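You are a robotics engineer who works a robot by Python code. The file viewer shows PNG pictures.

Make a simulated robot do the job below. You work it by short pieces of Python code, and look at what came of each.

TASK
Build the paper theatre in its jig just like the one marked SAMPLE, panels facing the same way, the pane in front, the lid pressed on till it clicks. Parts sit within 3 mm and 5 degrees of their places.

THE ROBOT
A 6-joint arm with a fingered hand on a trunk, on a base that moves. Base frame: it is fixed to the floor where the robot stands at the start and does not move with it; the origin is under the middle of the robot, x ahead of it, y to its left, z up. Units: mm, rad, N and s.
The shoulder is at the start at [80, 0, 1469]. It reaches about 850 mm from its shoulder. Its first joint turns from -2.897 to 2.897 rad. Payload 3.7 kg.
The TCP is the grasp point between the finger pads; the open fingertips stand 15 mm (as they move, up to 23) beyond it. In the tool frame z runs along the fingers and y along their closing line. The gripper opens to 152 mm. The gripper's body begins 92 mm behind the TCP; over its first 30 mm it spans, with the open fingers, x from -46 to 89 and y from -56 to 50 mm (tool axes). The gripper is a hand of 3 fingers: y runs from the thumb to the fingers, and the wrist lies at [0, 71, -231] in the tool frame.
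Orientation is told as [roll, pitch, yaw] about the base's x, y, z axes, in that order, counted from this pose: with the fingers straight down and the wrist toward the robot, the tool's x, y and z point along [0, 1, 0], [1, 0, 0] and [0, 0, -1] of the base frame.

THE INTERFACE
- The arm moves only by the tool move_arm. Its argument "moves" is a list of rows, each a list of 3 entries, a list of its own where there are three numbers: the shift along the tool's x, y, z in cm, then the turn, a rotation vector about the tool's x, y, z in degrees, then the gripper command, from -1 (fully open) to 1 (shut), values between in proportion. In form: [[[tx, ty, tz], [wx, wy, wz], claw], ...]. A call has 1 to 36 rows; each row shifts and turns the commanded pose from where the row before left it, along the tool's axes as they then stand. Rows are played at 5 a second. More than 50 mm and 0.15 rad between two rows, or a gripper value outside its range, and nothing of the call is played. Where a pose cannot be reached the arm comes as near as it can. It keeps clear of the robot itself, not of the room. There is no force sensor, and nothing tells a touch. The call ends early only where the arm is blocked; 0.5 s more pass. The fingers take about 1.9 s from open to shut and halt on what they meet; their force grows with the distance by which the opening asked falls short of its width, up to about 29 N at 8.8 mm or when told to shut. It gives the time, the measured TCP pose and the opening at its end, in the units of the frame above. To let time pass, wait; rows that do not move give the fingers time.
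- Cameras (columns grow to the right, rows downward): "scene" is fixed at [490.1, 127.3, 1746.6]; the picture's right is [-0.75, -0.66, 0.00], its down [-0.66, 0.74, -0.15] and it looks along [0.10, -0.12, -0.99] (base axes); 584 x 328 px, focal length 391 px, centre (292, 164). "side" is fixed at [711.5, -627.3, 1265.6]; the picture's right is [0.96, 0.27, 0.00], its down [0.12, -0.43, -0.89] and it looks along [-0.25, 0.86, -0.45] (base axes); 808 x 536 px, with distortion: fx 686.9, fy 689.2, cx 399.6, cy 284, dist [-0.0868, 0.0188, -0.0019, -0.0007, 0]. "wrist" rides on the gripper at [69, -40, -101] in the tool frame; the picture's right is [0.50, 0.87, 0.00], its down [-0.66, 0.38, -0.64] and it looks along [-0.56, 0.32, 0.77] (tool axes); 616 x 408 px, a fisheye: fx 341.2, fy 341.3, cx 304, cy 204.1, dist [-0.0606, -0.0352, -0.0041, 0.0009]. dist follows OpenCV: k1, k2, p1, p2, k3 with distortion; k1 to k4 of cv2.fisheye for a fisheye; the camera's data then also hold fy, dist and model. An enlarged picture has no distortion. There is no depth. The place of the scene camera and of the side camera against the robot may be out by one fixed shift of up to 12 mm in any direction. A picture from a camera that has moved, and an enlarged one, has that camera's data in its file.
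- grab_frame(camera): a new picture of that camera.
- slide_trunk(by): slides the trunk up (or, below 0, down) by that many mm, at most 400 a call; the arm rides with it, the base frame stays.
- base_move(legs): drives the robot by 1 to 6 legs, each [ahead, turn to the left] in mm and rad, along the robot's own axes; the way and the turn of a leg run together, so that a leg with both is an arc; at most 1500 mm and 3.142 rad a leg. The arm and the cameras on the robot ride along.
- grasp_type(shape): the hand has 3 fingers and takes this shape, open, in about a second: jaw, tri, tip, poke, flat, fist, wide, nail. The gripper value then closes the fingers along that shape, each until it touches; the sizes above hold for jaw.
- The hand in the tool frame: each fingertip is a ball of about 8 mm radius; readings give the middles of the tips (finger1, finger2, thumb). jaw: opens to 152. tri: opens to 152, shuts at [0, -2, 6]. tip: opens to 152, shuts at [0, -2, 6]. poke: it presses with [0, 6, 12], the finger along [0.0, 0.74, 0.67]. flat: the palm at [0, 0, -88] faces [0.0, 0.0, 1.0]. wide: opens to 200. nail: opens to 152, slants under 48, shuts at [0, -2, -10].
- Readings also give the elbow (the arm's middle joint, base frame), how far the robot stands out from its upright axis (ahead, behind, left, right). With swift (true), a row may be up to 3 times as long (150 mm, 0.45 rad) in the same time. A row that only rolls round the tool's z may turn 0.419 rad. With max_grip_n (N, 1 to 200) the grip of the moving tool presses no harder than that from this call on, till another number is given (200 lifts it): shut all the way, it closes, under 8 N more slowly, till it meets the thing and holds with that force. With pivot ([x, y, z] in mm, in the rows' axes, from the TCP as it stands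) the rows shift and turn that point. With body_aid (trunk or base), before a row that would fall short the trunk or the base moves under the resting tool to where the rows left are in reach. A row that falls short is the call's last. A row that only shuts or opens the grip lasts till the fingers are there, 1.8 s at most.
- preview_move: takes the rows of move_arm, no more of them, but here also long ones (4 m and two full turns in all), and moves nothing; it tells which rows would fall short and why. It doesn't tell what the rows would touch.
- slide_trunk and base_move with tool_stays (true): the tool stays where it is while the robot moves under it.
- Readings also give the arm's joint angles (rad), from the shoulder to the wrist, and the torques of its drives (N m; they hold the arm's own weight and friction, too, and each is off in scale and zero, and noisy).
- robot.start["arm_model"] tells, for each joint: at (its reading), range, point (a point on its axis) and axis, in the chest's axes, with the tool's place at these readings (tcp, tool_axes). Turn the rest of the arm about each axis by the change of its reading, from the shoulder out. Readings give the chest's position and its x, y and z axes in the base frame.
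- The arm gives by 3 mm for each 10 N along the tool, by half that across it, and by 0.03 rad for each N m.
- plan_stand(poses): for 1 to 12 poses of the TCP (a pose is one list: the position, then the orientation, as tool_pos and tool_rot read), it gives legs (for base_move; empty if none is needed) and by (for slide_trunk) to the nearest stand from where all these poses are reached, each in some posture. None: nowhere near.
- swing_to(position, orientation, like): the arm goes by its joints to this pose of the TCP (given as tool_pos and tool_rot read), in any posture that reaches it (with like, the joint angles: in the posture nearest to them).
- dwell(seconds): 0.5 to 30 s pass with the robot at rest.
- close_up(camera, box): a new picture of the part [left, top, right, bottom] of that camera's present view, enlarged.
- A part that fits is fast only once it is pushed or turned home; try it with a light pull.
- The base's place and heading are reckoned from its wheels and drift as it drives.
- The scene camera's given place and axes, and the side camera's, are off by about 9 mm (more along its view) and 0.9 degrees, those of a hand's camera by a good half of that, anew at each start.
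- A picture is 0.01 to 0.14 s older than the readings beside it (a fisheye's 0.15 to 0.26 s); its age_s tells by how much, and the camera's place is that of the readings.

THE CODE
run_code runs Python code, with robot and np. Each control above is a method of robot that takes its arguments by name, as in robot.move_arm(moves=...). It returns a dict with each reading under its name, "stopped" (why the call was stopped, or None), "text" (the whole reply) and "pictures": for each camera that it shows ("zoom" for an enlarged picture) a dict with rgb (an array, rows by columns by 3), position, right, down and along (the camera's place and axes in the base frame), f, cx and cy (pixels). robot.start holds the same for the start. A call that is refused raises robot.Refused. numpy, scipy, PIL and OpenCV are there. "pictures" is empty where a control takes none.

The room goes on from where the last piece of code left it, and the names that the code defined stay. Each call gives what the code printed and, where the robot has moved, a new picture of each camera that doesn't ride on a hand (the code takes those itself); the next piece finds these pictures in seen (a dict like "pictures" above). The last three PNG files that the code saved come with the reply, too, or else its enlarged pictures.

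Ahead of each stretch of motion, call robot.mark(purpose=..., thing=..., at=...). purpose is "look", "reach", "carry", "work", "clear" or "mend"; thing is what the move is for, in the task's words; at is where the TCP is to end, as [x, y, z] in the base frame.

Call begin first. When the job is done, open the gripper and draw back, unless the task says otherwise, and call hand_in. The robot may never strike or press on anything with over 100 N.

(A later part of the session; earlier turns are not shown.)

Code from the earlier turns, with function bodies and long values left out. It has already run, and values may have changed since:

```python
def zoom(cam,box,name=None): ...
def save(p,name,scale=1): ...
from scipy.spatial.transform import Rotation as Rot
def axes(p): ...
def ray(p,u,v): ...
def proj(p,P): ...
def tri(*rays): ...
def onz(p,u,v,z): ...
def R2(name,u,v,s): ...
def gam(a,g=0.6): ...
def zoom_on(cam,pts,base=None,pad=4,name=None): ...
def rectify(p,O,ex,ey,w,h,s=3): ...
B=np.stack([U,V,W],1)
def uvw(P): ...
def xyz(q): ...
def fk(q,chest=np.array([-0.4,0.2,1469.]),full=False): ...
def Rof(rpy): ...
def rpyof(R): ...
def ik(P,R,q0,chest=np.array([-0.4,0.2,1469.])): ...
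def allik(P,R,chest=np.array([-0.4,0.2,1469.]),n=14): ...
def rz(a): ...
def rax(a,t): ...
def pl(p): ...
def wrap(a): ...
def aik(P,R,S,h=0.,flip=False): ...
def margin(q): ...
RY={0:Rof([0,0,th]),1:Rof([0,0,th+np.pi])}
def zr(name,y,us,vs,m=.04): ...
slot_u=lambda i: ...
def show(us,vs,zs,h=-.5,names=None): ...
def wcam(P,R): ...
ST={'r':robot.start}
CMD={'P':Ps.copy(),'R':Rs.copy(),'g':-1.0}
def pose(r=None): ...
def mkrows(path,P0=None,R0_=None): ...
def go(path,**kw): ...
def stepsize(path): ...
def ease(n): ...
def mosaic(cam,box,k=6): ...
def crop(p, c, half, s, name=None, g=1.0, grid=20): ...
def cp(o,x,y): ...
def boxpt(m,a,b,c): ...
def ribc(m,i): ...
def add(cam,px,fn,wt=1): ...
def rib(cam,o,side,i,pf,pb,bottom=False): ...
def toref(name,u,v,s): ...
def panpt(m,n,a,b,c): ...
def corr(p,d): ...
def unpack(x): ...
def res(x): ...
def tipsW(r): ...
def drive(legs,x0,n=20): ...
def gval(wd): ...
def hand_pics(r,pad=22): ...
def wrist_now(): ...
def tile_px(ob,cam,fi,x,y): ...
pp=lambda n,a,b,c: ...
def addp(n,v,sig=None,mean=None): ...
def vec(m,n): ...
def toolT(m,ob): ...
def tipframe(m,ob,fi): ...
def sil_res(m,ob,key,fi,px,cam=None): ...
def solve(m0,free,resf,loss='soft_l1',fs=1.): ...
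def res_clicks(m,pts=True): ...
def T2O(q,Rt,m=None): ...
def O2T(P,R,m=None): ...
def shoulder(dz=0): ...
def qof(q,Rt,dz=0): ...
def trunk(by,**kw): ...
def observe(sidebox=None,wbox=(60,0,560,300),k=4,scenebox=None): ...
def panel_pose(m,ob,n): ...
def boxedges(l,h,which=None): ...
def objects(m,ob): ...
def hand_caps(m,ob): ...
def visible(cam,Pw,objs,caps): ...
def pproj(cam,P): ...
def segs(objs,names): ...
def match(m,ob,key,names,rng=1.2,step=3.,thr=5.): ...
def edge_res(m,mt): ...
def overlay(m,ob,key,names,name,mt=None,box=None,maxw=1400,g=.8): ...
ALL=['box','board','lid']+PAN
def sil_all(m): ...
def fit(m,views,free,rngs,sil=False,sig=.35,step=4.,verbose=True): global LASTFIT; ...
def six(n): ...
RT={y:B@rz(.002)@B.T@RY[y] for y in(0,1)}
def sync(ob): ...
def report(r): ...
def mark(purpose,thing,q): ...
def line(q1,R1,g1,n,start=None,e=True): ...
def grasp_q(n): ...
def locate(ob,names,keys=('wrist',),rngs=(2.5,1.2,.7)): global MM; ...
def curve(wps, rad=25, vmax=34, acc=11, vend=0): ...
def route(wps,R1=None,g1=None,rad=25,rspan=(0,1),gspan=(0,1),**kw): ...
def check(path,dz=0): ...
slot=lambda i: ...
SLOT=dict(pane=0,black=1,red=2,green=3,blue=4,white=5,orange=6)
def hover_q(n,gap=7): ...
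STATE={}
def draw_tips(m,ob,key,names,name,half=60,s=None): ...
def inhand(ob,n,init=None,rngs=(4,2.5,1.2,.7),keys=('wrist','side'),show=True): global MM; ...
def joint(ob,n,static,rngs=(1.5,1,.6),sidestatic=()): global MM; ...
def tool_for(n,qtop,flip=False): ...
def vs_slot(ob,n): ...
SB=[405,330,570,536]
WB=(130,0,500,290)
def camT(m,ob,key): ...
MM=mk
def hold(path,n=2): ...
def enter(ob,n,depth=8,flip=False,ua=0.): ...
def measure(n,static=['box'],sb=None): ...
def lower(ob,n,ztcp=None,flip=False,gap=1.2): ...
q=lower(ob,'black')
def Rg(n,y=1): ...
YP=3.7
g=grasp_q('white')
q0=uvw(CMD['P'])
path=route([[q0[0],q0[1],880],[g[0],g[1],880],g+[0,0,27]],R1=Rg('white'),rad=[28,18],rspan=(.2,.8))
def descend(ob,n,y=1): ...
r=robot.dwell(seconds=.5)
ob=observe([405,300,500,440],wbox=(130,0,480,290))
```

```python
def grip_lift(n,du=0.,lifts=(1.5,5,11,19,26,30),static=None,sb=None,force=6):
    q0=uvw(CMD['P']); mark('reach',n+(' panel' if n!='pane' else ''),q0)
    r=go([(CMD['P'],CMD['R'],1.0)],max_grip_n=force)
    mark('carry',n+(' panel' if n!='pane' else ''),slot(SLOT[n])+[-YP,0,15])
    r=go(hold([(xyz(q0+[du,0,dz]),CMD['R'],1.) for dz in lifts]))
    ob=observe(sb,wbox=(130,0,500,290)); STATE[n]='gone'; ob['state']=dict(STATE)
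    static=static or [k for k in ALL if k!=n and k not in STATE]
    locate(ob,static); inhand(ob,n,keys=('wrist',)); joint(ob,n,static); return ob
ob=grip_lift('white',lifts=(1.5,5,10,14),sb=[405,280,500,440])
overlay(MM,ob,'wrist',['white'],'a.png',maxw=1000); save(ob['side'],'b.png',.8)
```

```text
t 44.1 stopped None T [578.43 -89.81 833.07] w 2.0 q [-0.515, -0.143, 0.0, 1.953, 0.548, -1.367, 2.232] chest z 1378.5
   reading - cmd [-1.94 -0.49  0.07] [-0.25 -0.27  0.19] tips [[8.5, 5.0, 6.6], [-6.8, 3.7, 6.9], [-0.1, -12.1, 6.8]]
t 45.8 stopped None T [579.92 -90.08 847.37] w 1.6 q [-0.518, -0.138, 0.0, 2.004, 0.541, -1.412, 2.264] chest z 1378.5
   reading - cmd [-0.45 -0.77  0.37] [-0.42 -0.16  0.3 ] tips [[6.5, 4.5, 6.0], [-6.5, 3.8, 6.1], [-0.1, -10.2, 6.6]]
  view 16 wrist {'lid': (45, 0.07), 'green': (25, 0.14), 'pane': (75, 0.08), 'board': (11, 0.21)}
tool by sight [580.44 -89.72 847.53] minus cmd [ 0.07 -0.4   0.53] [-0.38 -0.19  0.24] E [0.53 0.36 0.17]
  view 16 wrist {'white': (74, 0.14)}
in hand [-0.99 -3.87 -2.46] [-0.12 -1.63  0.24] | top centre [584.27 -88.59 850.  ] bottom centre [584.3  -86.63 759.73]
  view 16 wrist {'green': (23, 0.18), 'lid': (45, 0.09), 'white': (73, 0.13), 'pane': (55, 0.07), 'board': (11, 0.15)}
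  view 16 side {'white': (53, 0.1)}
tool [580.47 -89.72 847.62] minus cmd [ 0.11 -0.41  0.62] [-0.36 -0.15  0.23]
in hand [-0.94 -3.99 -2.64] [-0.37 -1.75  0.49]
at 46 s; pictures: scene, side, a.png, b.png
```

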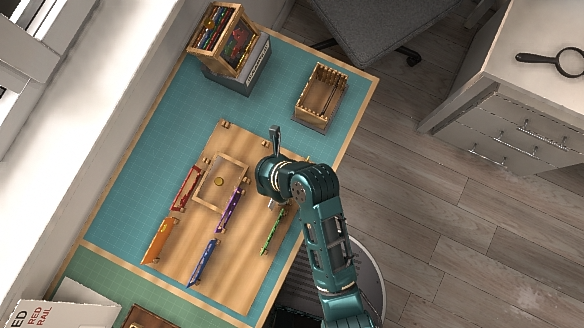

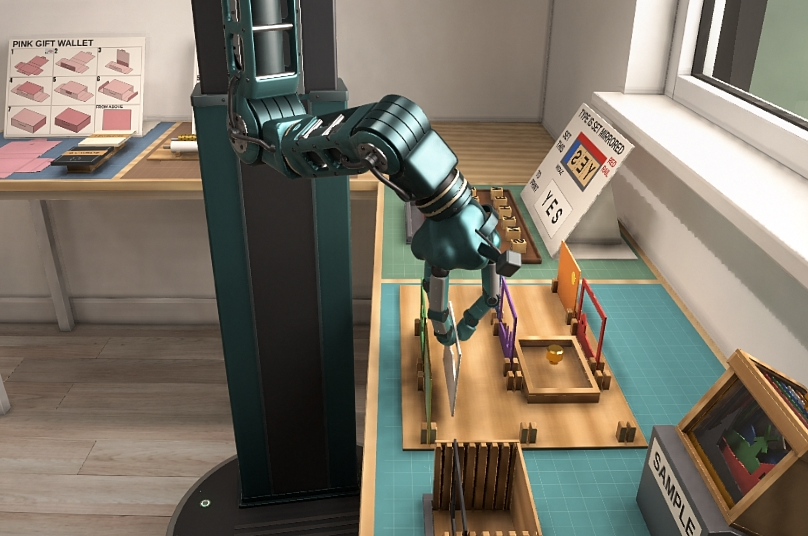

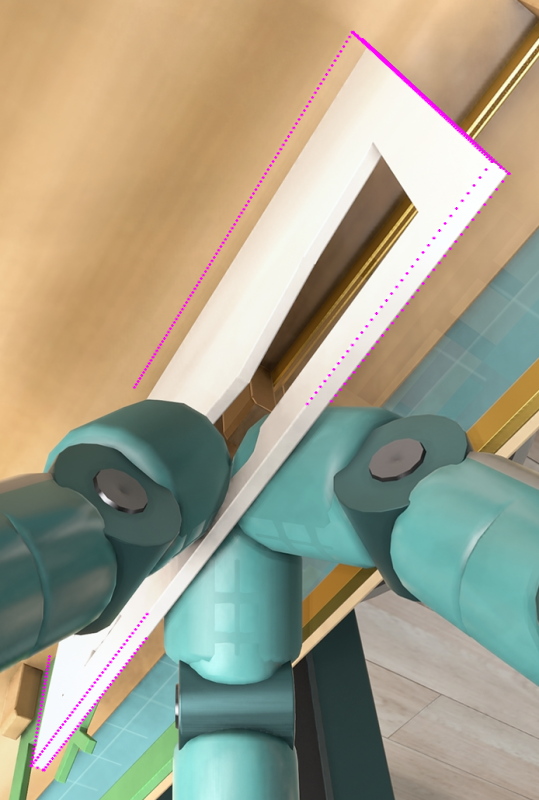

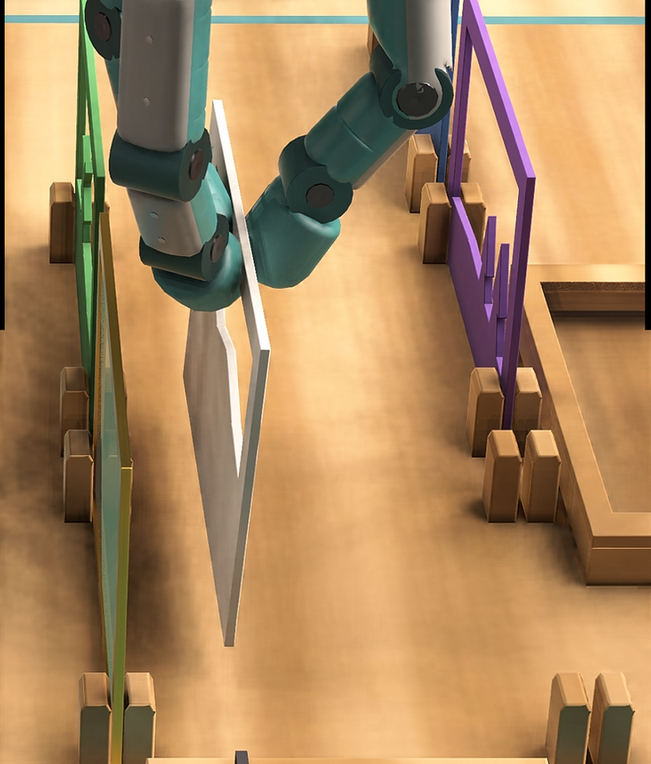

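```python
def inhand(ob,n,init=None,keys=('wrist',),tilts=(0,-2,2,-4,-6,4,-8)):
    global MM
    tag='H%d_'%ob['id']; STATE[n]=('hand',tag); ob['state']=dict(STATE); best=None
    h0=np.array([0,-4.,-2.5,0,0,0]) if init is None else np.array(init)
    for tl_ in (tilts if init is None else tilts[:3]):
        h=h0.copy(); h[3]+=np.radians(tl_)
        for j in range(6): addp(tag+str(j),h[j],4 if j<3 else .08,h0[j])
        m=fit(MM,[(ob,k,[n]) for k in keys if k in ob],six(tag),(3,1.5,.7),step=3.,verbose=False)
        sc=sum(int((np.abs(edge_res(m,match(m,ob,k,[n],.7,3.)))<.25).sum()) for k in ('wrist','side') if k in ob)
        if best is None or sc>best[0]: best=(sc,m)
    MM=best[1]; h=vec(MM,tag); print('inliers',best[0],'in hand',h[:3],np.degrees(h[3:])); return h
inhand(ob,'white'); h=joint(ob,'white',['board','lid','pane','green'])
a=overlay(MM,ob,'wrist',['white'],'a.png',maxw=900); overlay(MM,ob,'side',['white'],'b.png',maxw=900)
```

```text
inliers 171 in hand [-1.01 -3.88 -2.35] [-2.85 -1.95  0.41]
  view 16 wrist {'green': (25, 0.15), 'lid': (45, 0.06), 'white': (78, 0.07), 'pane': (55, 0.08), 'board': (11, 0.14)}
  view 16 side {'white': (102, 0.07)}
tool [580.48 -89.72 847.63] minus cmd [ 0.12 -0.4   0.63] [-0.37 -0.15  0.24]
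in hand [-0.96 -4.   -2.64] [-2.91 -2.    0.39]
at 46 s; pictures: a.png, b.png
```

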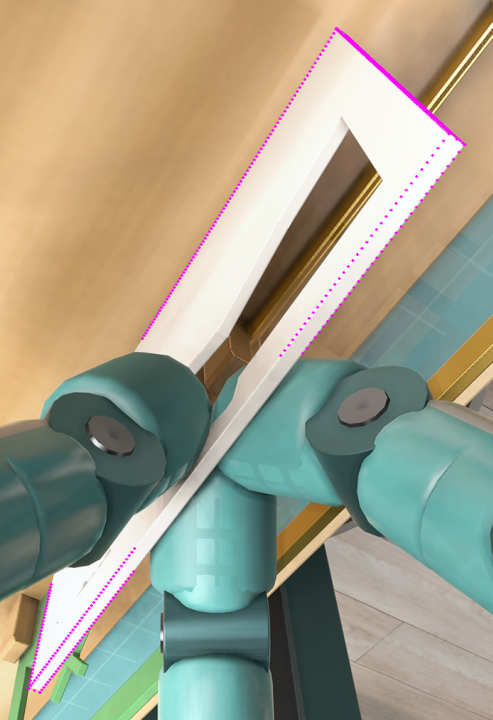

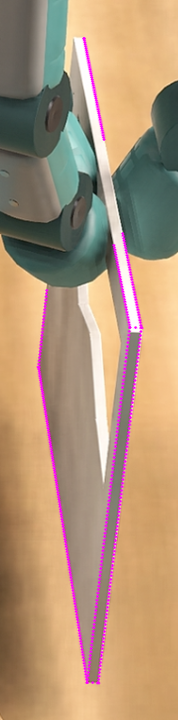

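```python
def carry(ob,n,via,rad,gap=6,rspan=(0,.7)):
    sync(ob); hq,hR=tool_for(n,slot(SLOT[n])+[0,0,MM['PH']+gap])
    path=route(via+[[hq[0],hq[1],943],hq],R1=hR,rad=rad,rspan=rspan,vmax=30,acc=8); c=check(path); print(c); assert c[0]>0.02
    r=go(hold(path)); return measure(n)
ob=carry(ob,'white',[[586,-110,943]],[55,14])
overlay(MM,ob,'wrist',['white','box','black'],'a.png',maxw=1000); overlay(MM,ob,'side',['white','box'],'b.png',maxw=1000)
```

```text
(0.282, (14, np.float64(29.7007482905326), np.float64(0.00799585241087966)))
t 49.2 stopped None T [ 610.18 -336.12  921.53] w 0.4 q [-0.218, 0.538, 0.0, 1.34, 0.674, -1.527, 2.03] chest z 1378.5
   reading - cmd [-0.25 -0.82 -1.03] [ 0.04 -0.16  0.11] tips [[6.5, 4.5, 6.0], [-6.5, 3.8, 6.1], [-0.1, -10.2, 6.6]]
  view 17 wrist {'box': (167, 0.11)}
tool by sight [ 608.99 -336.03  921.99] minus cmd [-1.44 -0.74 -0.57] [ 0.06 -0.09  0.07] E [-1.19  0.08  0.46]
inliers 155 in hand [-0.98 -4.41 -2.58] [-4.24 -2.14 -0.02]
  view 17 wrist {'white': (74, 0.09), 'box': (194, 0.1)}
  view 17 side {'white': (97, 0.06)}
tool [ 609.1  -336.07  921.93] minus cmd [-1.33 -0.77 -0.63] [ 0.08 -0.01  0.1 ]
in hand [-0.85 -4.35 -2.45] [-4.13 -2.56  0.13]
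corners vs slot (a,b,c): bottom [ -2.55 -57.86   4.59] [-3.25 58.08  5.87] top [ -0.63 -58.84  94.85] [-1.33 57.1  96.13]
at 49 s; pictures: scene, side, a.png, b.png
```

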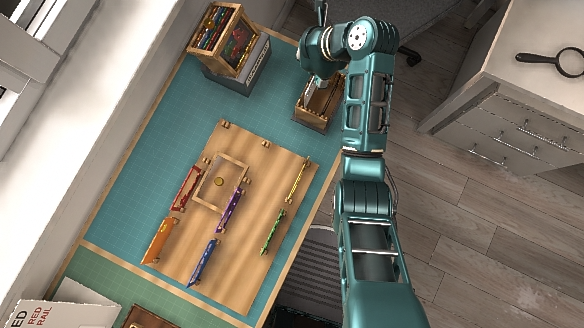

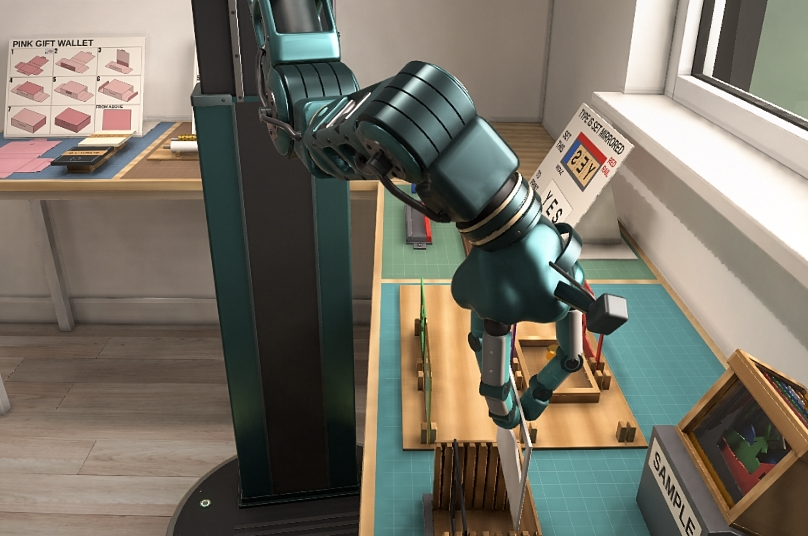

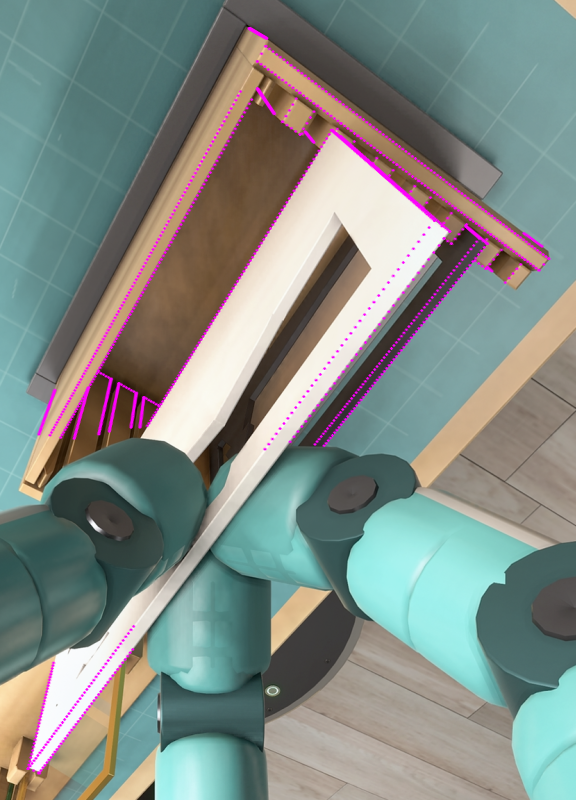

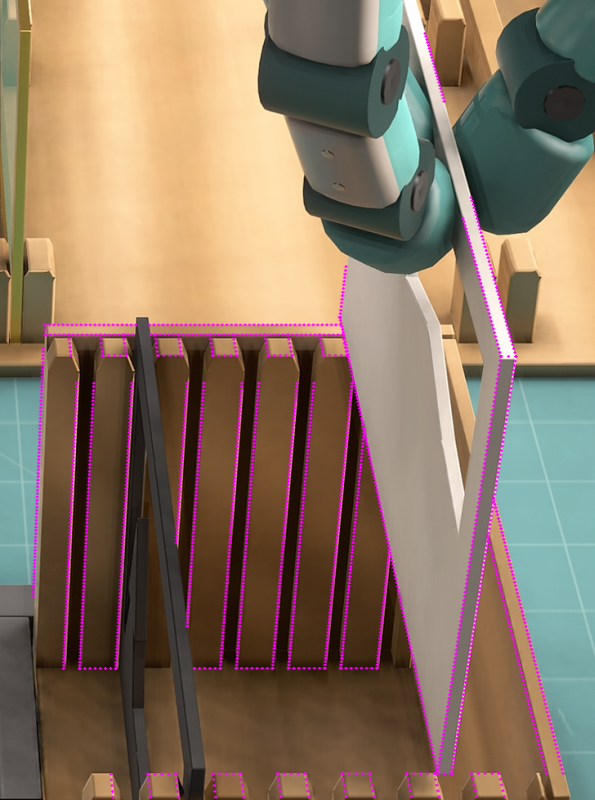

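```python
def approach(ob,n,gap=2.5,flip=False):
    sync(ob); path=[]
    P,R=panel_pose(MM,ob,n); g0=(P-R[:,2]*MM['PH'])[2]-MM['bz']
    for z in ((g0+gap)/2,gap):
        q,Rt=tool_for(n,slot(SLOT[n])+[0,0,MM['PH']+z],flip); path.append((xyz(q),Rt,1.))
    go(hold(path)); return measure(n)
ob=approach(ob,'white')
overlay(MM,ob,'side',['white','box'],'b.png',maxw=900)
```

```text
t 50.1 stopped None T [ 610.71 -335.22  920.73] w 0.4 q [-0.211, 0.518, 0.0, 1.354, 0.691, -1.506, 2.025] chest z 1378.5
   reading - cmd [ 0.58 -0.02  1.59] [ 0.19 -0.08 -0.06] tips [[6.5, 4.5, 6.0], [-6.5, 3.8, 6.1], [-0.1, -10.2, 6.6]]
  view 18 wrist {'box': (162, 0.12)}
tool by sight [ 609.69 -335.17  920.35] minus cmd [-0.43  0.02  1.21] [ 0.2  -0.06 -0.12] E [-1.02  0.05 -0.38]
inliers 159 in hand [-0.91 -4.25 -2.17] [-4.25 -2.6   0.11]
  view 18 wrist {'white': (74, 0.1), 'box': (181, 0.11)}
  view 18 side {'white': (96, 0.09)}
tool [ 609.73 -335.2   920.09] minus cmd [-0.39 -0.01  0.95] [ 0.21 -0.01 -0.11]
in hand [-0.88 -4.17 -2.04] [-4.12 -2.6   0.16]
corners vs slot (a,b,c): bottom [ -0.63 -57.6    2.78] [-0.37 58.35  3.28] top [ -0.67 -57.99  93.07] [-0.41 57.96 93.57]
at 50 s; pictures: scene, side, b.png
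```

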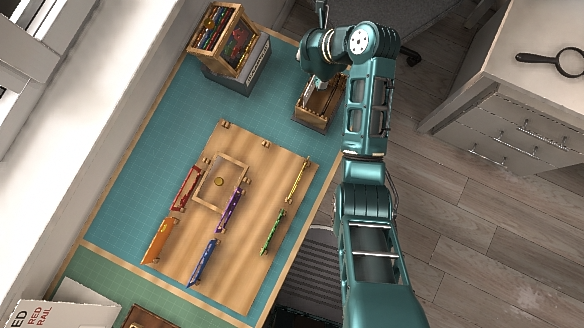

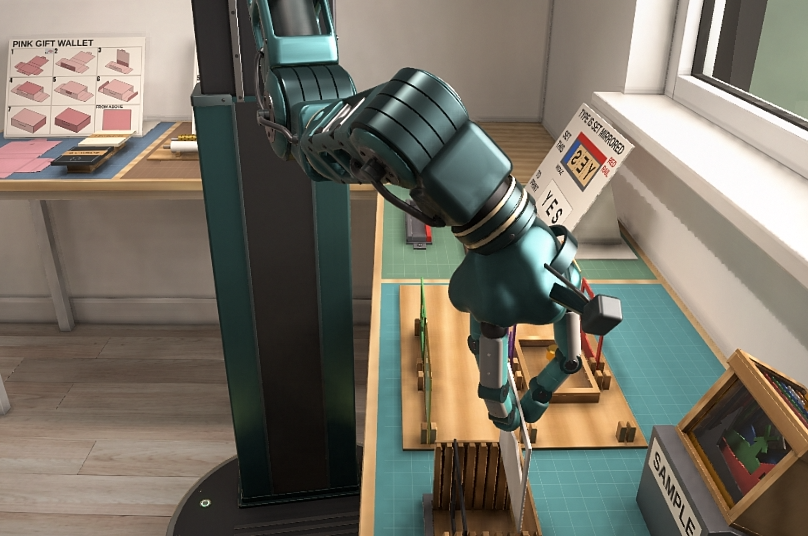

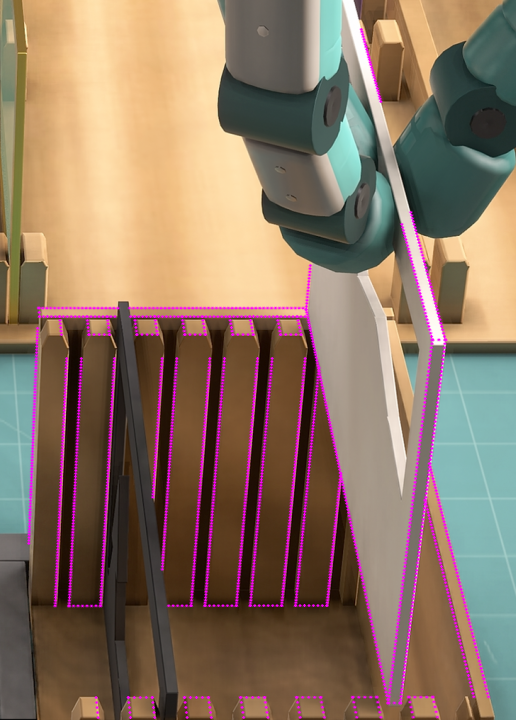

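```python
r=enter(ob,'white',depth=9)
ob=measure('white')
overlay(MM,ob,'side',['white','box'],'b.png',maxw=900)
```

```text
t 51.4 stopped None T [ 611.31 -334.85  906.53] w 0.4 q [-0.215, 0.515, 0.0, 1.316, 0.693, -1.471, 1.997] chest z 1378.5
   reading - cmd [ 1.03  0.36 -1.54] [ 0.24 -0.1  -0.08] tips [[6.5, 4.5, 6.0], [-6.5, 3.8, 6.1], [-0.1, -10.2, 6.6]]
  view 19 wrist {'box': (133, 0.11)}
tool by sight [ 610.98 -335.54  906.89] minus cmd [ 0.71 -0.33 -1.18] [ 0.23 -0.09 -0.13] E [-0.33 -0.69  0.36]
inliers 135 in hand [-0.89 -4.29 -2.22] [-4.51 -2.67  0.03]
  view 19 wrist {'white': (71, 0.1), 'box': (148, 0.09)}
  view 19 side {'white': (89, 0.05)}
tool [ 611.05 -335.55  907.1 ] minus cmd [ 0.77 -0.34 -0.97] [ 0.23 -0.09 -0.15]
in hand [-0.86 -4.34 -2.43] [-4.42 -2.67  0.08]
corners vs slot (a,b,c): bottom [  0.49 -57.89  -9.85] [ 0.65 58.06 -9.26] top [  0.83 -58.35  80.43] [ 0.99 57.6  81.02]
at 51 s; pictures: scene, side, b.png
```

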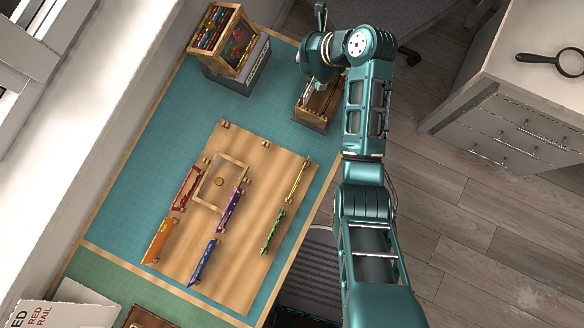

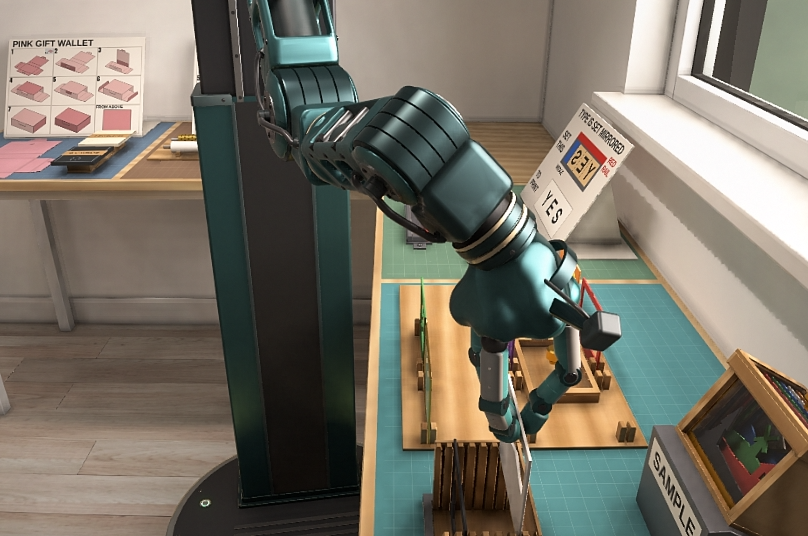

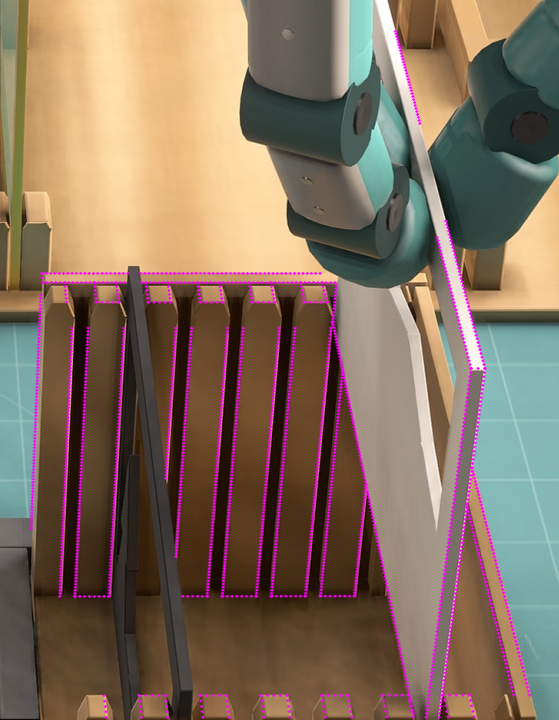

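```python
def release(n,wd=26):
    mark('clear',n+(' panel' if n!='pane' else ''),uvw(CMD['P'])+[0,0,30])
    STATE[n]=('slot',SLOT[n])
    for j in range(6): addp('S%s%d'%(n,j),0.,1. if j<3 else .01)
    return go([(CMD['P'],CMD['R'],gval(wd))])
def seat_check(ob,names):
    global MM
    for n in names:
        best=None
        for dz in (0,4,8,12,16):
            m=dict(MM); m['S%s2'%n]=dz
            sc=sum(int((np.abs(edge_res(m,match(m,ob,k,[n],.7,3.)))<.4).sum()) for k in ('wrist','side','scene') if k in ob)
            if best is None or sc>best[0]: best=(sc,dz)
        print(n,'best height',best)
def to_pick(n,zc=880,y=1):
    g=grasp_q(n); mark('reach',n+(' panel' if n!='pane' else ''),g)
    q0=uvw(CMD['P']); path=route([[q0[0],q0[1],zc],[g[0],g[1],zc],g+[0,0,27]],R1=Rg(n,y),rad=[22,18],rspan=(.1,.8)); c=check(path); print(c); assert c[0]>.02
    go(hold(path))
    ob=observe([405,420,570,536],wbox=(130,0,480,290),scenebox=[285,55,355,135]); ob['state']=dict(STATE); locate(ob,[k for k in ALL if k not in STATE]); return ob
lower(ob,'white',ztcp=845.5)
release('white')
ob=to_pick('green')
overlay(MM,ob,'wrist',ALL,'a.png',maxw=900); overlay(MM,ob,'side',['black','white'],'b.png',maxw=900);overlay(MM,ob,'scene',['black','white'],'c.png',maxw=900)
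```

```text
t 53.2 stopped None T [ 609.64 -333.99  845.23] w 0.4 q [-0.209, 0.501, 0.0, 1.101, 0.724, -1.295, 1.838] chest z 1378.5
   reading - cmd [-0.52  1.21 -0.27] [-0.22 -0.14 -0.17] tips [[6.5, 4.5, 6.0], [-6.6, 3.7, 4.9], [-0.1, -10.2, 6.6]]
t 54.2 stopped None T [ 609.25 -333.89  845.13] w 26.4 q [-0.209, 0.501, 0.0, 1.103, 0.724, -1.295, 1.838] chest z 1378.5
   reading - cmd [-0.9   1.31 -0.37] [-0.22 -0.14 -0.17] tips [[18.6, 10.6, 6.4], [-17.6, 11.5, 5.7], [-0.5, -22.6, 6.1]]
(0.244, (15, np.float64(31.55559251625266), np.float64(0.010271473708747708)))
t 57.6 stopped None T [546.14  16.67 857.84] w 26.7 q [-0.81, -0.433, 0.0, 2.265, 0.384, -1.244, 2.532] chest z 1378.6
   reading - cmd [-1.9   0.91 -2.16] [-0.43 -0.09  0.09] tips [[17.0, 11.6, 5.8], [-17.6, 11.5, 5.7], [-0.5, -22.6, 6.1]]
  view 20 wrist {'blue': (1, 0.07), 'green': (99, 0.11), 'pane': (37, 0.09), 'board': (7, 0.23)}
tool by sight [547.39  15.75 857.46] minus cmd [-0.64 -0.01 -2.54] [-0.45  0.    0.07] E [ 1.26 -0.93 -0.38]
at 58 s; pictures: scene, side, a.png, b.png, c.png
```

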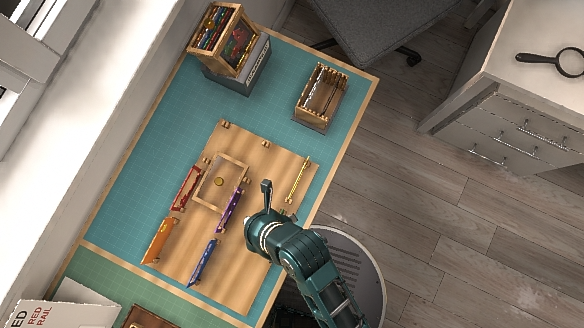

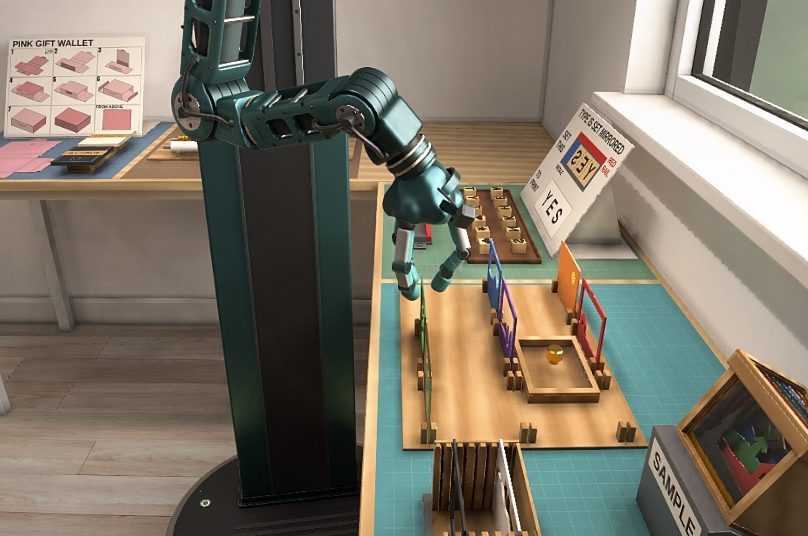

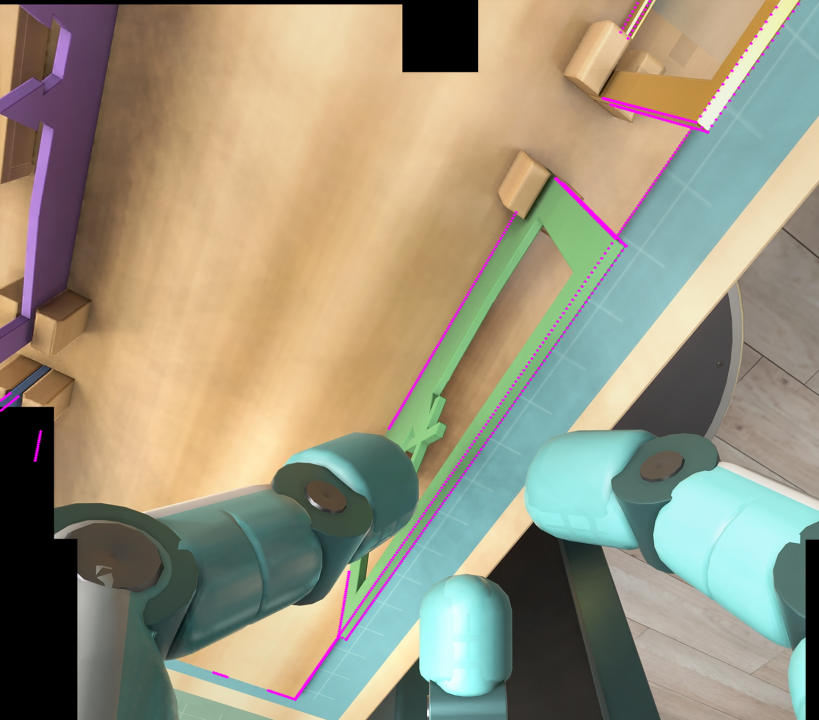

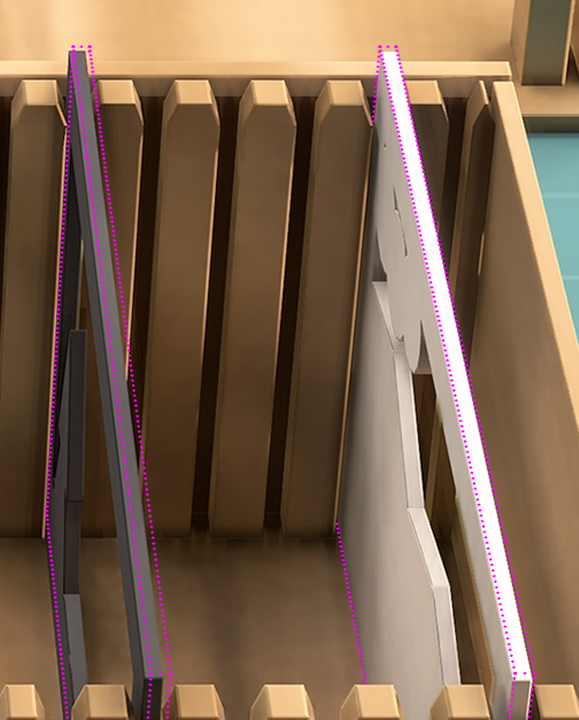

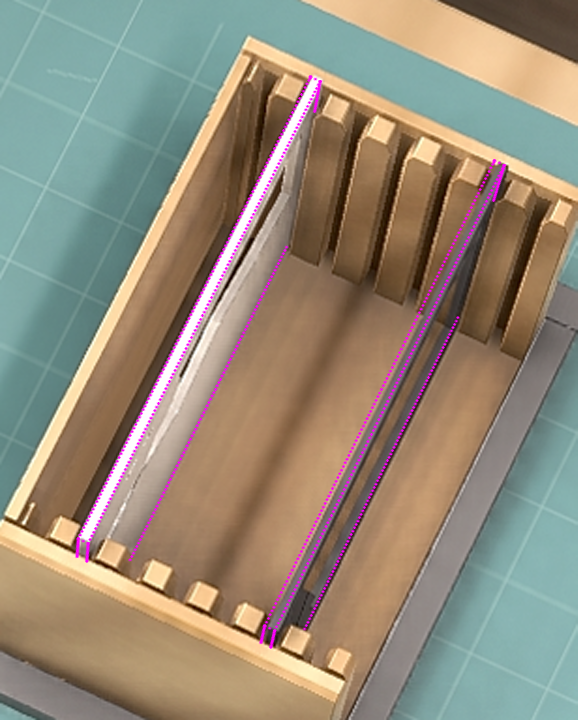

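```python
def descend(ob,n,y=1):
    sync(ob); g=grasp_q(n); q0=uvw(CMD['P']); dz=q0[2]-g[2]
    go(hold([(xyz(g+[0,0,dz*f]),Rg(n,y),CMD['g']) for f in (.75,.45,.17,0)]))
    ob=observe(None,wbox=(130,0,480,290)); ob['state']=dict(STATE); locate(ob,[k for k in ALL if k not in STATE])
    e=uvw(toolT(MM,ob)[0])-g; print('grasp error',e); return ob,e
YP=4.0
ob,e=descend(ob,'green')
assert abs(e[0])<1.8 and -1.5<e[2]<1.3
ob=grip_lift('green',sb=[390,230,480,400])
overlay(MM,ob,'wrist',['green'],'a.png',maxw=900); overlay(MM,ob,'side',['green'],'b.png',maxw=900)
```

```text
t 59.0 stopped None T [547.34  16.17 835.43] w 26.7 q [-0.81, -0.433, 0.0, 2.178, 0.4, -1.169, 2.501] chest z 1378.5
   reading - cmd [-0.4   0.41  2.43] [0.09 0.08 0.15] tips [[17.0, 11.6, 5.8], [-17.6, 11.5, 5.7], [-0.5, -22.6, 6.1]]
  view 21 wrist {'green': (109, 0.11), 'pane': (42, 0.03), 'board': (8, 0.12)}
tool by sight [548.17  16.63 834.27] minus cmd [0.44 0.87 1.27] [0.07 0.21 0.11] E [ 0.83  0.45 -1.17]
grasp error [0.44 0.87 1.27]
t 60.5 stopped None T [547.34  16.17 835.23] w 1.8 q [-0.81, -0.433, 0.0, 2.176, 0.4, -1.169, 2.499] chest z 1378.5
   reading - cmd [-0.4   0.41  2.23] [0.09 0.08 0.15] tips [[6.5, 4.1, 5.9], [-6.7, 3.8, 6.5], [-0.4, -10.9, 5.9]]
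t 62.6 stopped None T [548.71  16.23 864.33] w 2.0 q [-0.812, -0.421, 0.0, 2.286, 0.384, -1.279, 2.55] chest z 1378.5
   reading - cmd [0.98 0.47 1.33] [0.09 0.08 0.15] tips [[6.5, 4.1, 5.9], [-6.4, 4.7, 5.5], [-0.4, -10.9, 5.9]]
  view 22 wrist {'blue': (5, 0.02), 'pane': (41, 0.06), 'board': (10, 0.14)}
tool by sight [548.48  16.44 864.45] minus cmd [0.75 0.68 1.45] [0.07 0.06 0.11] E [-0.23  0.21  0.12]
inliers 141 in hand [ 1.24 -4.21 -2.65] [-1.56  0.53  0.44]
  view 22 wrist {'blue': (7, 0.12), 'green': (98, 0.14), 'pane': (44, 0.05), 'board': (3, 0.04)}
  view 22 side {'green': (109, 0.11)}
tool [548.58  16.47 864.36] minus cmd [0.85 0.71 1.36] [ 0.09 -0.    0.14]
in hand [ 1.39 -4.01 -2.35] [-1.3   0.31  0.65]
at 63 s; pictures: scene, side, a.png, b.png
```

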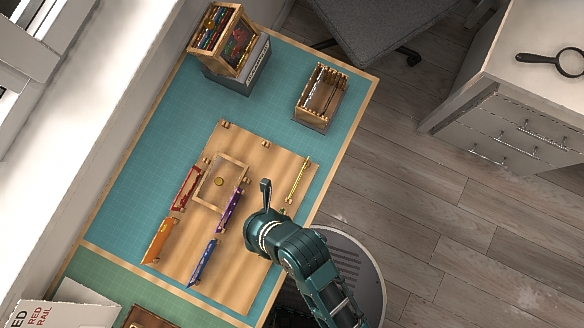

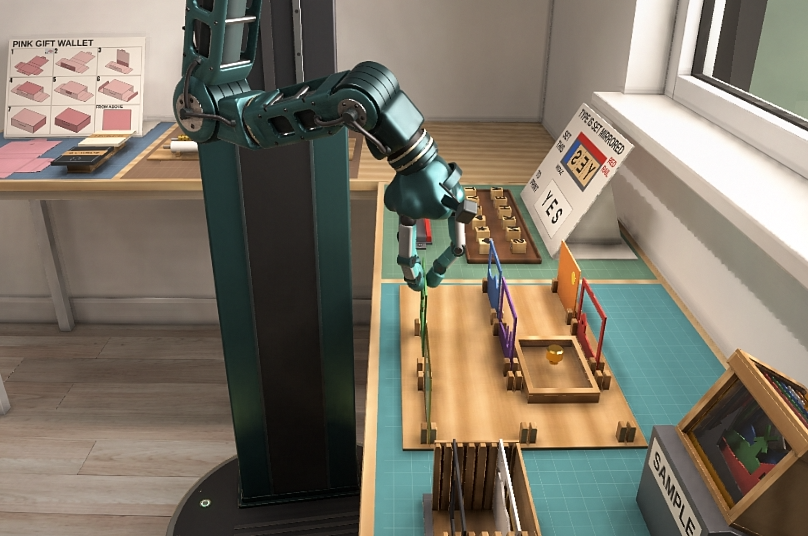

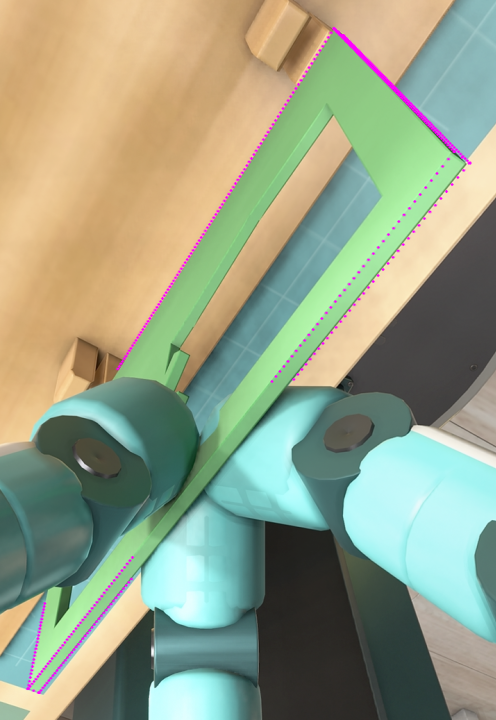

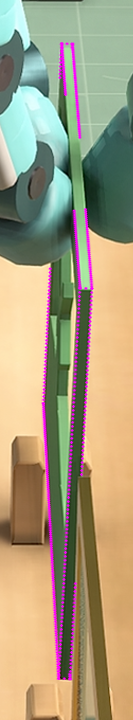

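```python
ob=carry(ob,'green',[[580,12,915],[588,-140,943]],[30,60,14])
c=vs_slot(ob,'green')
overlay(MM,ob,'wrist',['green','box'],'a.png',maxw=900); overlay(MM,ob,'side',['green','box'],'b.png',maxw=900)
```

```text
(0.198, (17, np.float64(29.77554772491958), np.float64(0.0025660924734261167)))
t 66.9 stopped None T [ 586.85 -332.93  920.94] w 1.7 q [-0.183, 0.543, 0.0, 1.34, 0.672, -1.597, 2.033] chest z 1378.5
   reading - cmd [-1.45 -0.04 -1.98] [0.12 0.01 0.03] tips [[6.5, 4.1, 5.9], [-6.4, 4.7, 5.5], [-0.4, -10.9, 5.9]]
  view 23 wrist {'box': (267, 0.07)}
tool by sight [ 586.9  -333.47  921.44] minus cmd [-1.4  -0.58 -1.48] [0.14 0.04 0.07] E [ 0.05 -0.54  0.5 ]
inliers 168 in hand [ 0.94 -4.03 -1.87] [-1.6   1.71  0.73]
  view 23 wrist {'green': (100, 0.1), 'box': (307, 0.06)}
  view 23 side {'green': (101, 0.04)}
tool [ 586.93 -333.43  921.67] minus cmd [-1.37 -0.54 -1.25] [0.1  0.07 0.05]
in hand [ 0.93 -4.14 -2.1 ] [-1.66  1.73  0.75]
corners vs slot (a,b,c): bottom [ -1.96 -60.09   5.85] [-1.83 55.83  3.2 ] top [ -1.3  -58.03  96.11] [-1.17 57.89 93.46]
corners vs slot (a,b,c): bottom [ -1.96 -60.09   5.85] [-1.83 55.83  3.2 ] top [ -1.3  -58.03  96.11] [-1.17 57.89 93.46]
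at 67 s; pictures: scene, side, a.png, b.png
```

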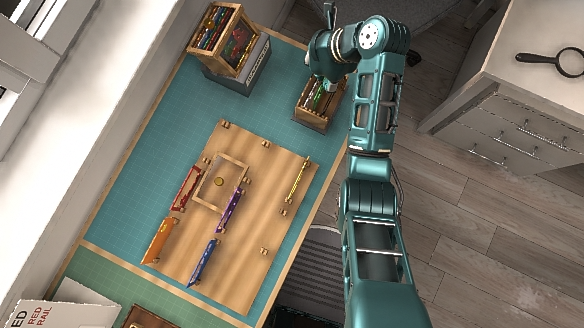

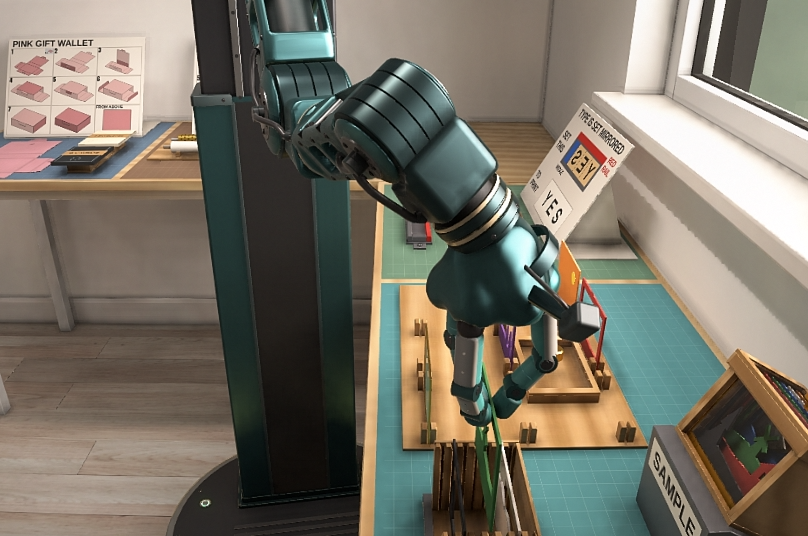

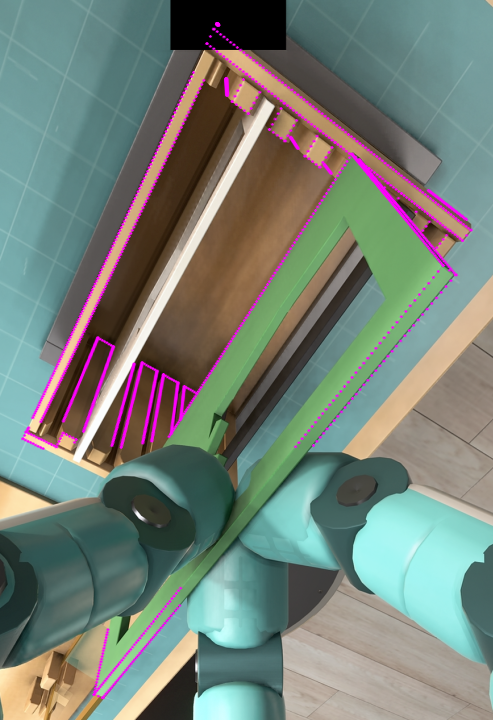

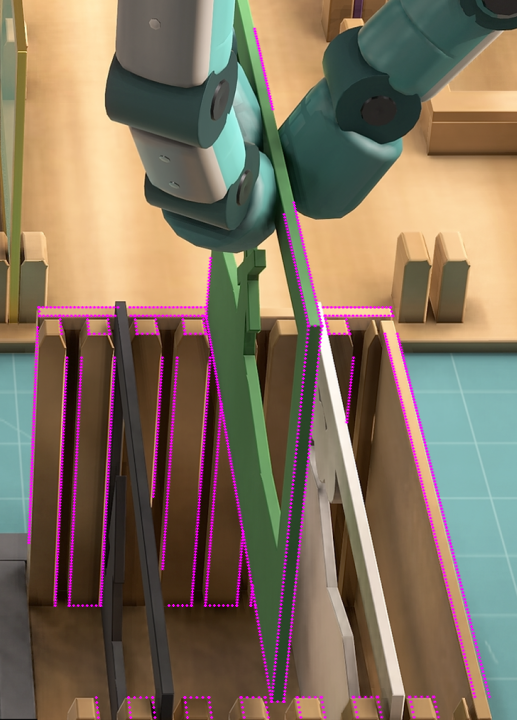

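```python
def aligned(ob,n,tu=1.1,tv=1.1):
    c=vs_slot(ob,n); return max(abs(c[0][0]),abs(c[1][0]))<tu and abs(c[0][1]+c[1][1])/2<tv
ob=approach(ob,'green')
if aligned(ob,'green'):
    r=enter(ob,'green',depth=9); ob=measure('green')
overlay(MM,ob,'side',['green','box'],'b.png',maxw=900)
```

```text
t 68.2 stopped None T [ 589.3  -334.27  921.04] w 1.7 q [-0.176, 0.555, 0.0, 1.309, 0.693, -1.595, 2.03] chest z 1378.5
   reading - cmd [ 1.12 -0.96  1.37] [ 0.04 -0.31 -0.11] tips [[7.6, 3.7, 5.4], [-6.4, 4.7, 5.5], [-0.4, -10.9, 5.9]]
  view 24 wrist {'box': (268, 0.07)}
tool by sight [ 588.79 -333.46  920.66] minus cmd [ 0.62 -0.15  0.99] [ 0.08 -0.27 -0.07] E [-0.5   0.8  -0.38]
inliers 176 in hand [ 0.95 -4.03 -1.85] [-1.62  1.64  0.74]
  view 24 wrist {'green': (100, 0.12), 'box': (311, 0.07)}
  view 24 side {'green': (100, 0.06)}
tool [ 588.76 -333.42  920.7 ] minus cmd [ 0.59 -0.11  1.03] [ 0.06 -0.28 -0.07]
in hand [ 0.88 -3.97 -1.69] [-1.68  1.69  0.75]
corners vs slot (a,b,c): bottom [  0.76 -57.88   3.03] [ 0.89 58.07  3.23] top [  0.35 -58.04  93.32] [ 0.48 57.91 93.52]
corners vs slot (a,b,c): bottom [  0.76 -57.88   3.03] [ 0.89 58.07  3.23] top [  0.35 -58.04  93.32] [ 0.48 57.91 93.52]
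t 69.9 stopped None T [ 587.59 -333.63  908.54] w 1.7 q [-0.178, 0.546, 0.0, 1.279, 0.684, -1.566, 2.005] chest z 1378.5
   reading - cmd [-0.75 -0.26 -0.04] [-0.22  0.22 -0.11] tips [[7.6, 3.7, 5.4], [-6.4, 4.7, 5.5], [-0.4, -10.9, 5.9]]
  view 25 wrist {'box': (245, 0.07)}
tool by sight [ 587.64 -333.    908.38] minus cmd [-0.7   0.37 -0.2 ] [-0.15  0.21 -0.05] E [ 0.05  0.63 -0.16]
inliers 146 in hand [ 0.86 -3.96 -1.85] [-1.25  1.87  0.55]
  view 25 wrist {'green': (102, 0.1), 'box': (284, 0.09)}
  view 25 side {'green': (84, 0.08)}
tool [ 587.61 -332.96  908.45] minus cmd [-0.73  0.41 -0.13] [-0.17  0.2  -0.06]
in hand [ 0.8  -3.88 -1.67] [-1.32  1.89  0.58]
corners vs slot (a,b,c): bottom [ -0.46 -58.06  -8.79] [-0.65 57.89 -9.53] top [ -0.72 -57.48  81.5 ] [-0.91 58.47 80.75]
at 70 s; pictures: scene, side, b.png
```

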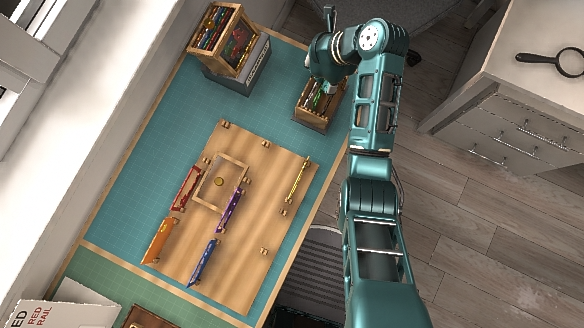

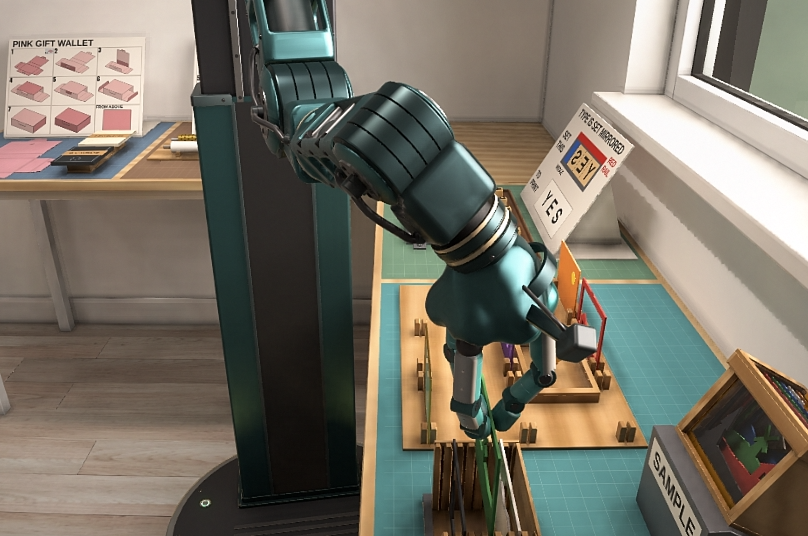

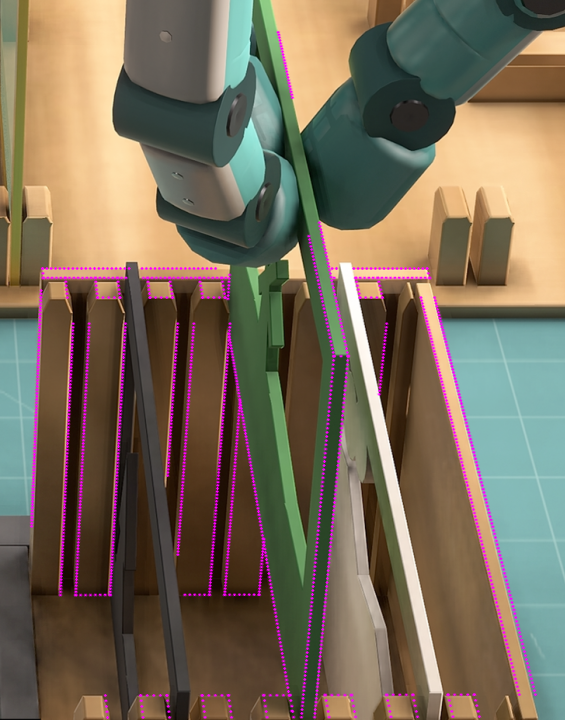

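```python
def Rtilt(y,ax=0,ay=0): return RT[y]@Rot.from_rotvec(np.radians([ax,ay,0])).as_matrix()
for beta in (0,5,8,-5):
  for ax in (0,2,4):
    s=''
    for z in (926,908,851):
        ok=[]
        for dz in range(-60,102,2):
            q=qof(slot(2)+[4,0,z-MM['bz']],Rtilt(0,ax,beta),dz)
            if q is not None and margin(q)>.03 and q[3]>.42: ok.append(dz)
        s+=' z%d: %s'%(z,(ok[0],ok[-1]) if ok else None)
    print('beta',beta,'ax',ax,s, uvw(Rtilt(0,ax,beta)[:,2]))
h=vec(MM,STATE['green'][1]);print(np.degrees(Rot.from_matrix(RT[1].T@tool_for('green',slot(3))[1]).as_rotvec()))
```

```text
beta 0 ax 0  z926: (16, 64) z908: (-2, 46) z851: (-58, -10) [ 0.  0. -1.]
beta 0 ax 2  z926: (14, 52) z908: (-4, 34) z851: (-60, -22) [-0.03 -0.   -1.  ]
beta 0 ax 4  z926: (12, 40) z908: (-6, 22) z851: (-60, -34) [-0.07 -0.   -1.  ]
beta 5 ax 0  z926: (6, 30) z908: (-12, 12) z851: (-60, -46) [-0.    0.09 -1.  ]
beta 5 ax 2  z926: (2, 18) z908: (-16, 0) z851: (-60, -58) [-0.04  0.09 -1.  ]
beta 5 ax 4  z926: (-4, 4) z908: (-22, -14) z851: None [-0.07  0.09 -0.99]
beta 8 ax 0  z926: (-6, 6) z908: (-24, -12) z851: None [-0.    0.14 -0.99]
beta 8 ax 2  z926: (-12, -8) z908: (-30, -26) z851: None [-0.04  0.14 -0.99]
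beta 8 ax 4  z926: None z908: None z851: None [-0.07  0.14 -0.99]
beta -5 ax 0  z926: (22, 92) z908: (4, 74) z851: (-54, 16) [ 0.   -0.09 -1.  ]
beta -5 ax 2  z926: (20, 82) z908: (2, 64) z851: (-54, 6) [-0.03 -0.09 -1.  ]
beta -5 ax 4  z926: (20, 70) z908: (2, 52) z851: (-56, -6) [-0.07 -0.09 -0.99]
[ 1.32 -1.89 -0.56]
at 70 s; pictures: none, as the robot has not moved
```

```python
BETA={'red':-3}
def Rg(n,y=1): return B@rz(MM[n+'_yaw'])@B.T@RY[y]@Rot.from_rotvec(np.radians([0,BETA.get(n,0),0])).as_matrix()
lower(ob,'green',ztcp=851)
release('green')
ob=to_pick('red',zc=885)
overlay(MM,ob,'wrist',ALL,'a.png',maxw=900); overlay(MM,ob,'side',['black','white','green'],'b.png',maxw=800)
```

```text
t 71.4 stopped None T [ 588.44 -333.    852.44] w 1.4 q [-0.18, 0.552, 0.0, 1.056, 0.695, -1.403, 1.873] chest z 1378.5
   reading - cmd [0.02 0.44 1.44] [-0.02  0.09  0.05] tips [[7.6, 3.7, 5.4], [-6.4, 4.7, 5.5], [-0.4, -10.6, 6.9]]
t 72.8 stopped None T [ 588.15 -332.51  852.24] w 27.3 q [-0.18, 0.55, 0.0, 1.058, 0.695, -1.405, 1.873] chest z 1378.5
   reading - cmd [-0.27  0.93  1.24] [-0.02  0.09  0.05] tips [[18.1, 10.4, 5.7], [-17.3, 11.0, 5.9], [0.1, -22.7, 6.2]]
(0.118, (16, np.float64(32.60480185137949), np.float64(0.0033834451534095955)))
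t 76.5 stopped None T [778.39  15.61 861.93] w 27.4 q [-1.133, 0.223, 0.0, 1.625, 0.23, -1.185, 2.878] chest z 1378.5
   reading - cmd [ 0.56 -0.64  1.93] [ 0.07 -0.03  0.04] tips [[18.0, 11.6, 5.9], [-17.3, 11.0, 5.9], [0.1, -22.7, 6.2]]
  view 26 wrist {'lid': (39, 0.2), 'blue': (50, 0.03), 'orange': (74, 0.04), 'red': (109, 0.05), 'board': (19, 0.14)}
tool by sight [779.81  15.3  861.2 ] minus cmd [ 1.99 -0.94  1.2 ] [0.1  0.07 0.  ] E [ 1.42 -0.31 -0.74]
at 77 s; pictures: scene, side, a.png, b.png
```

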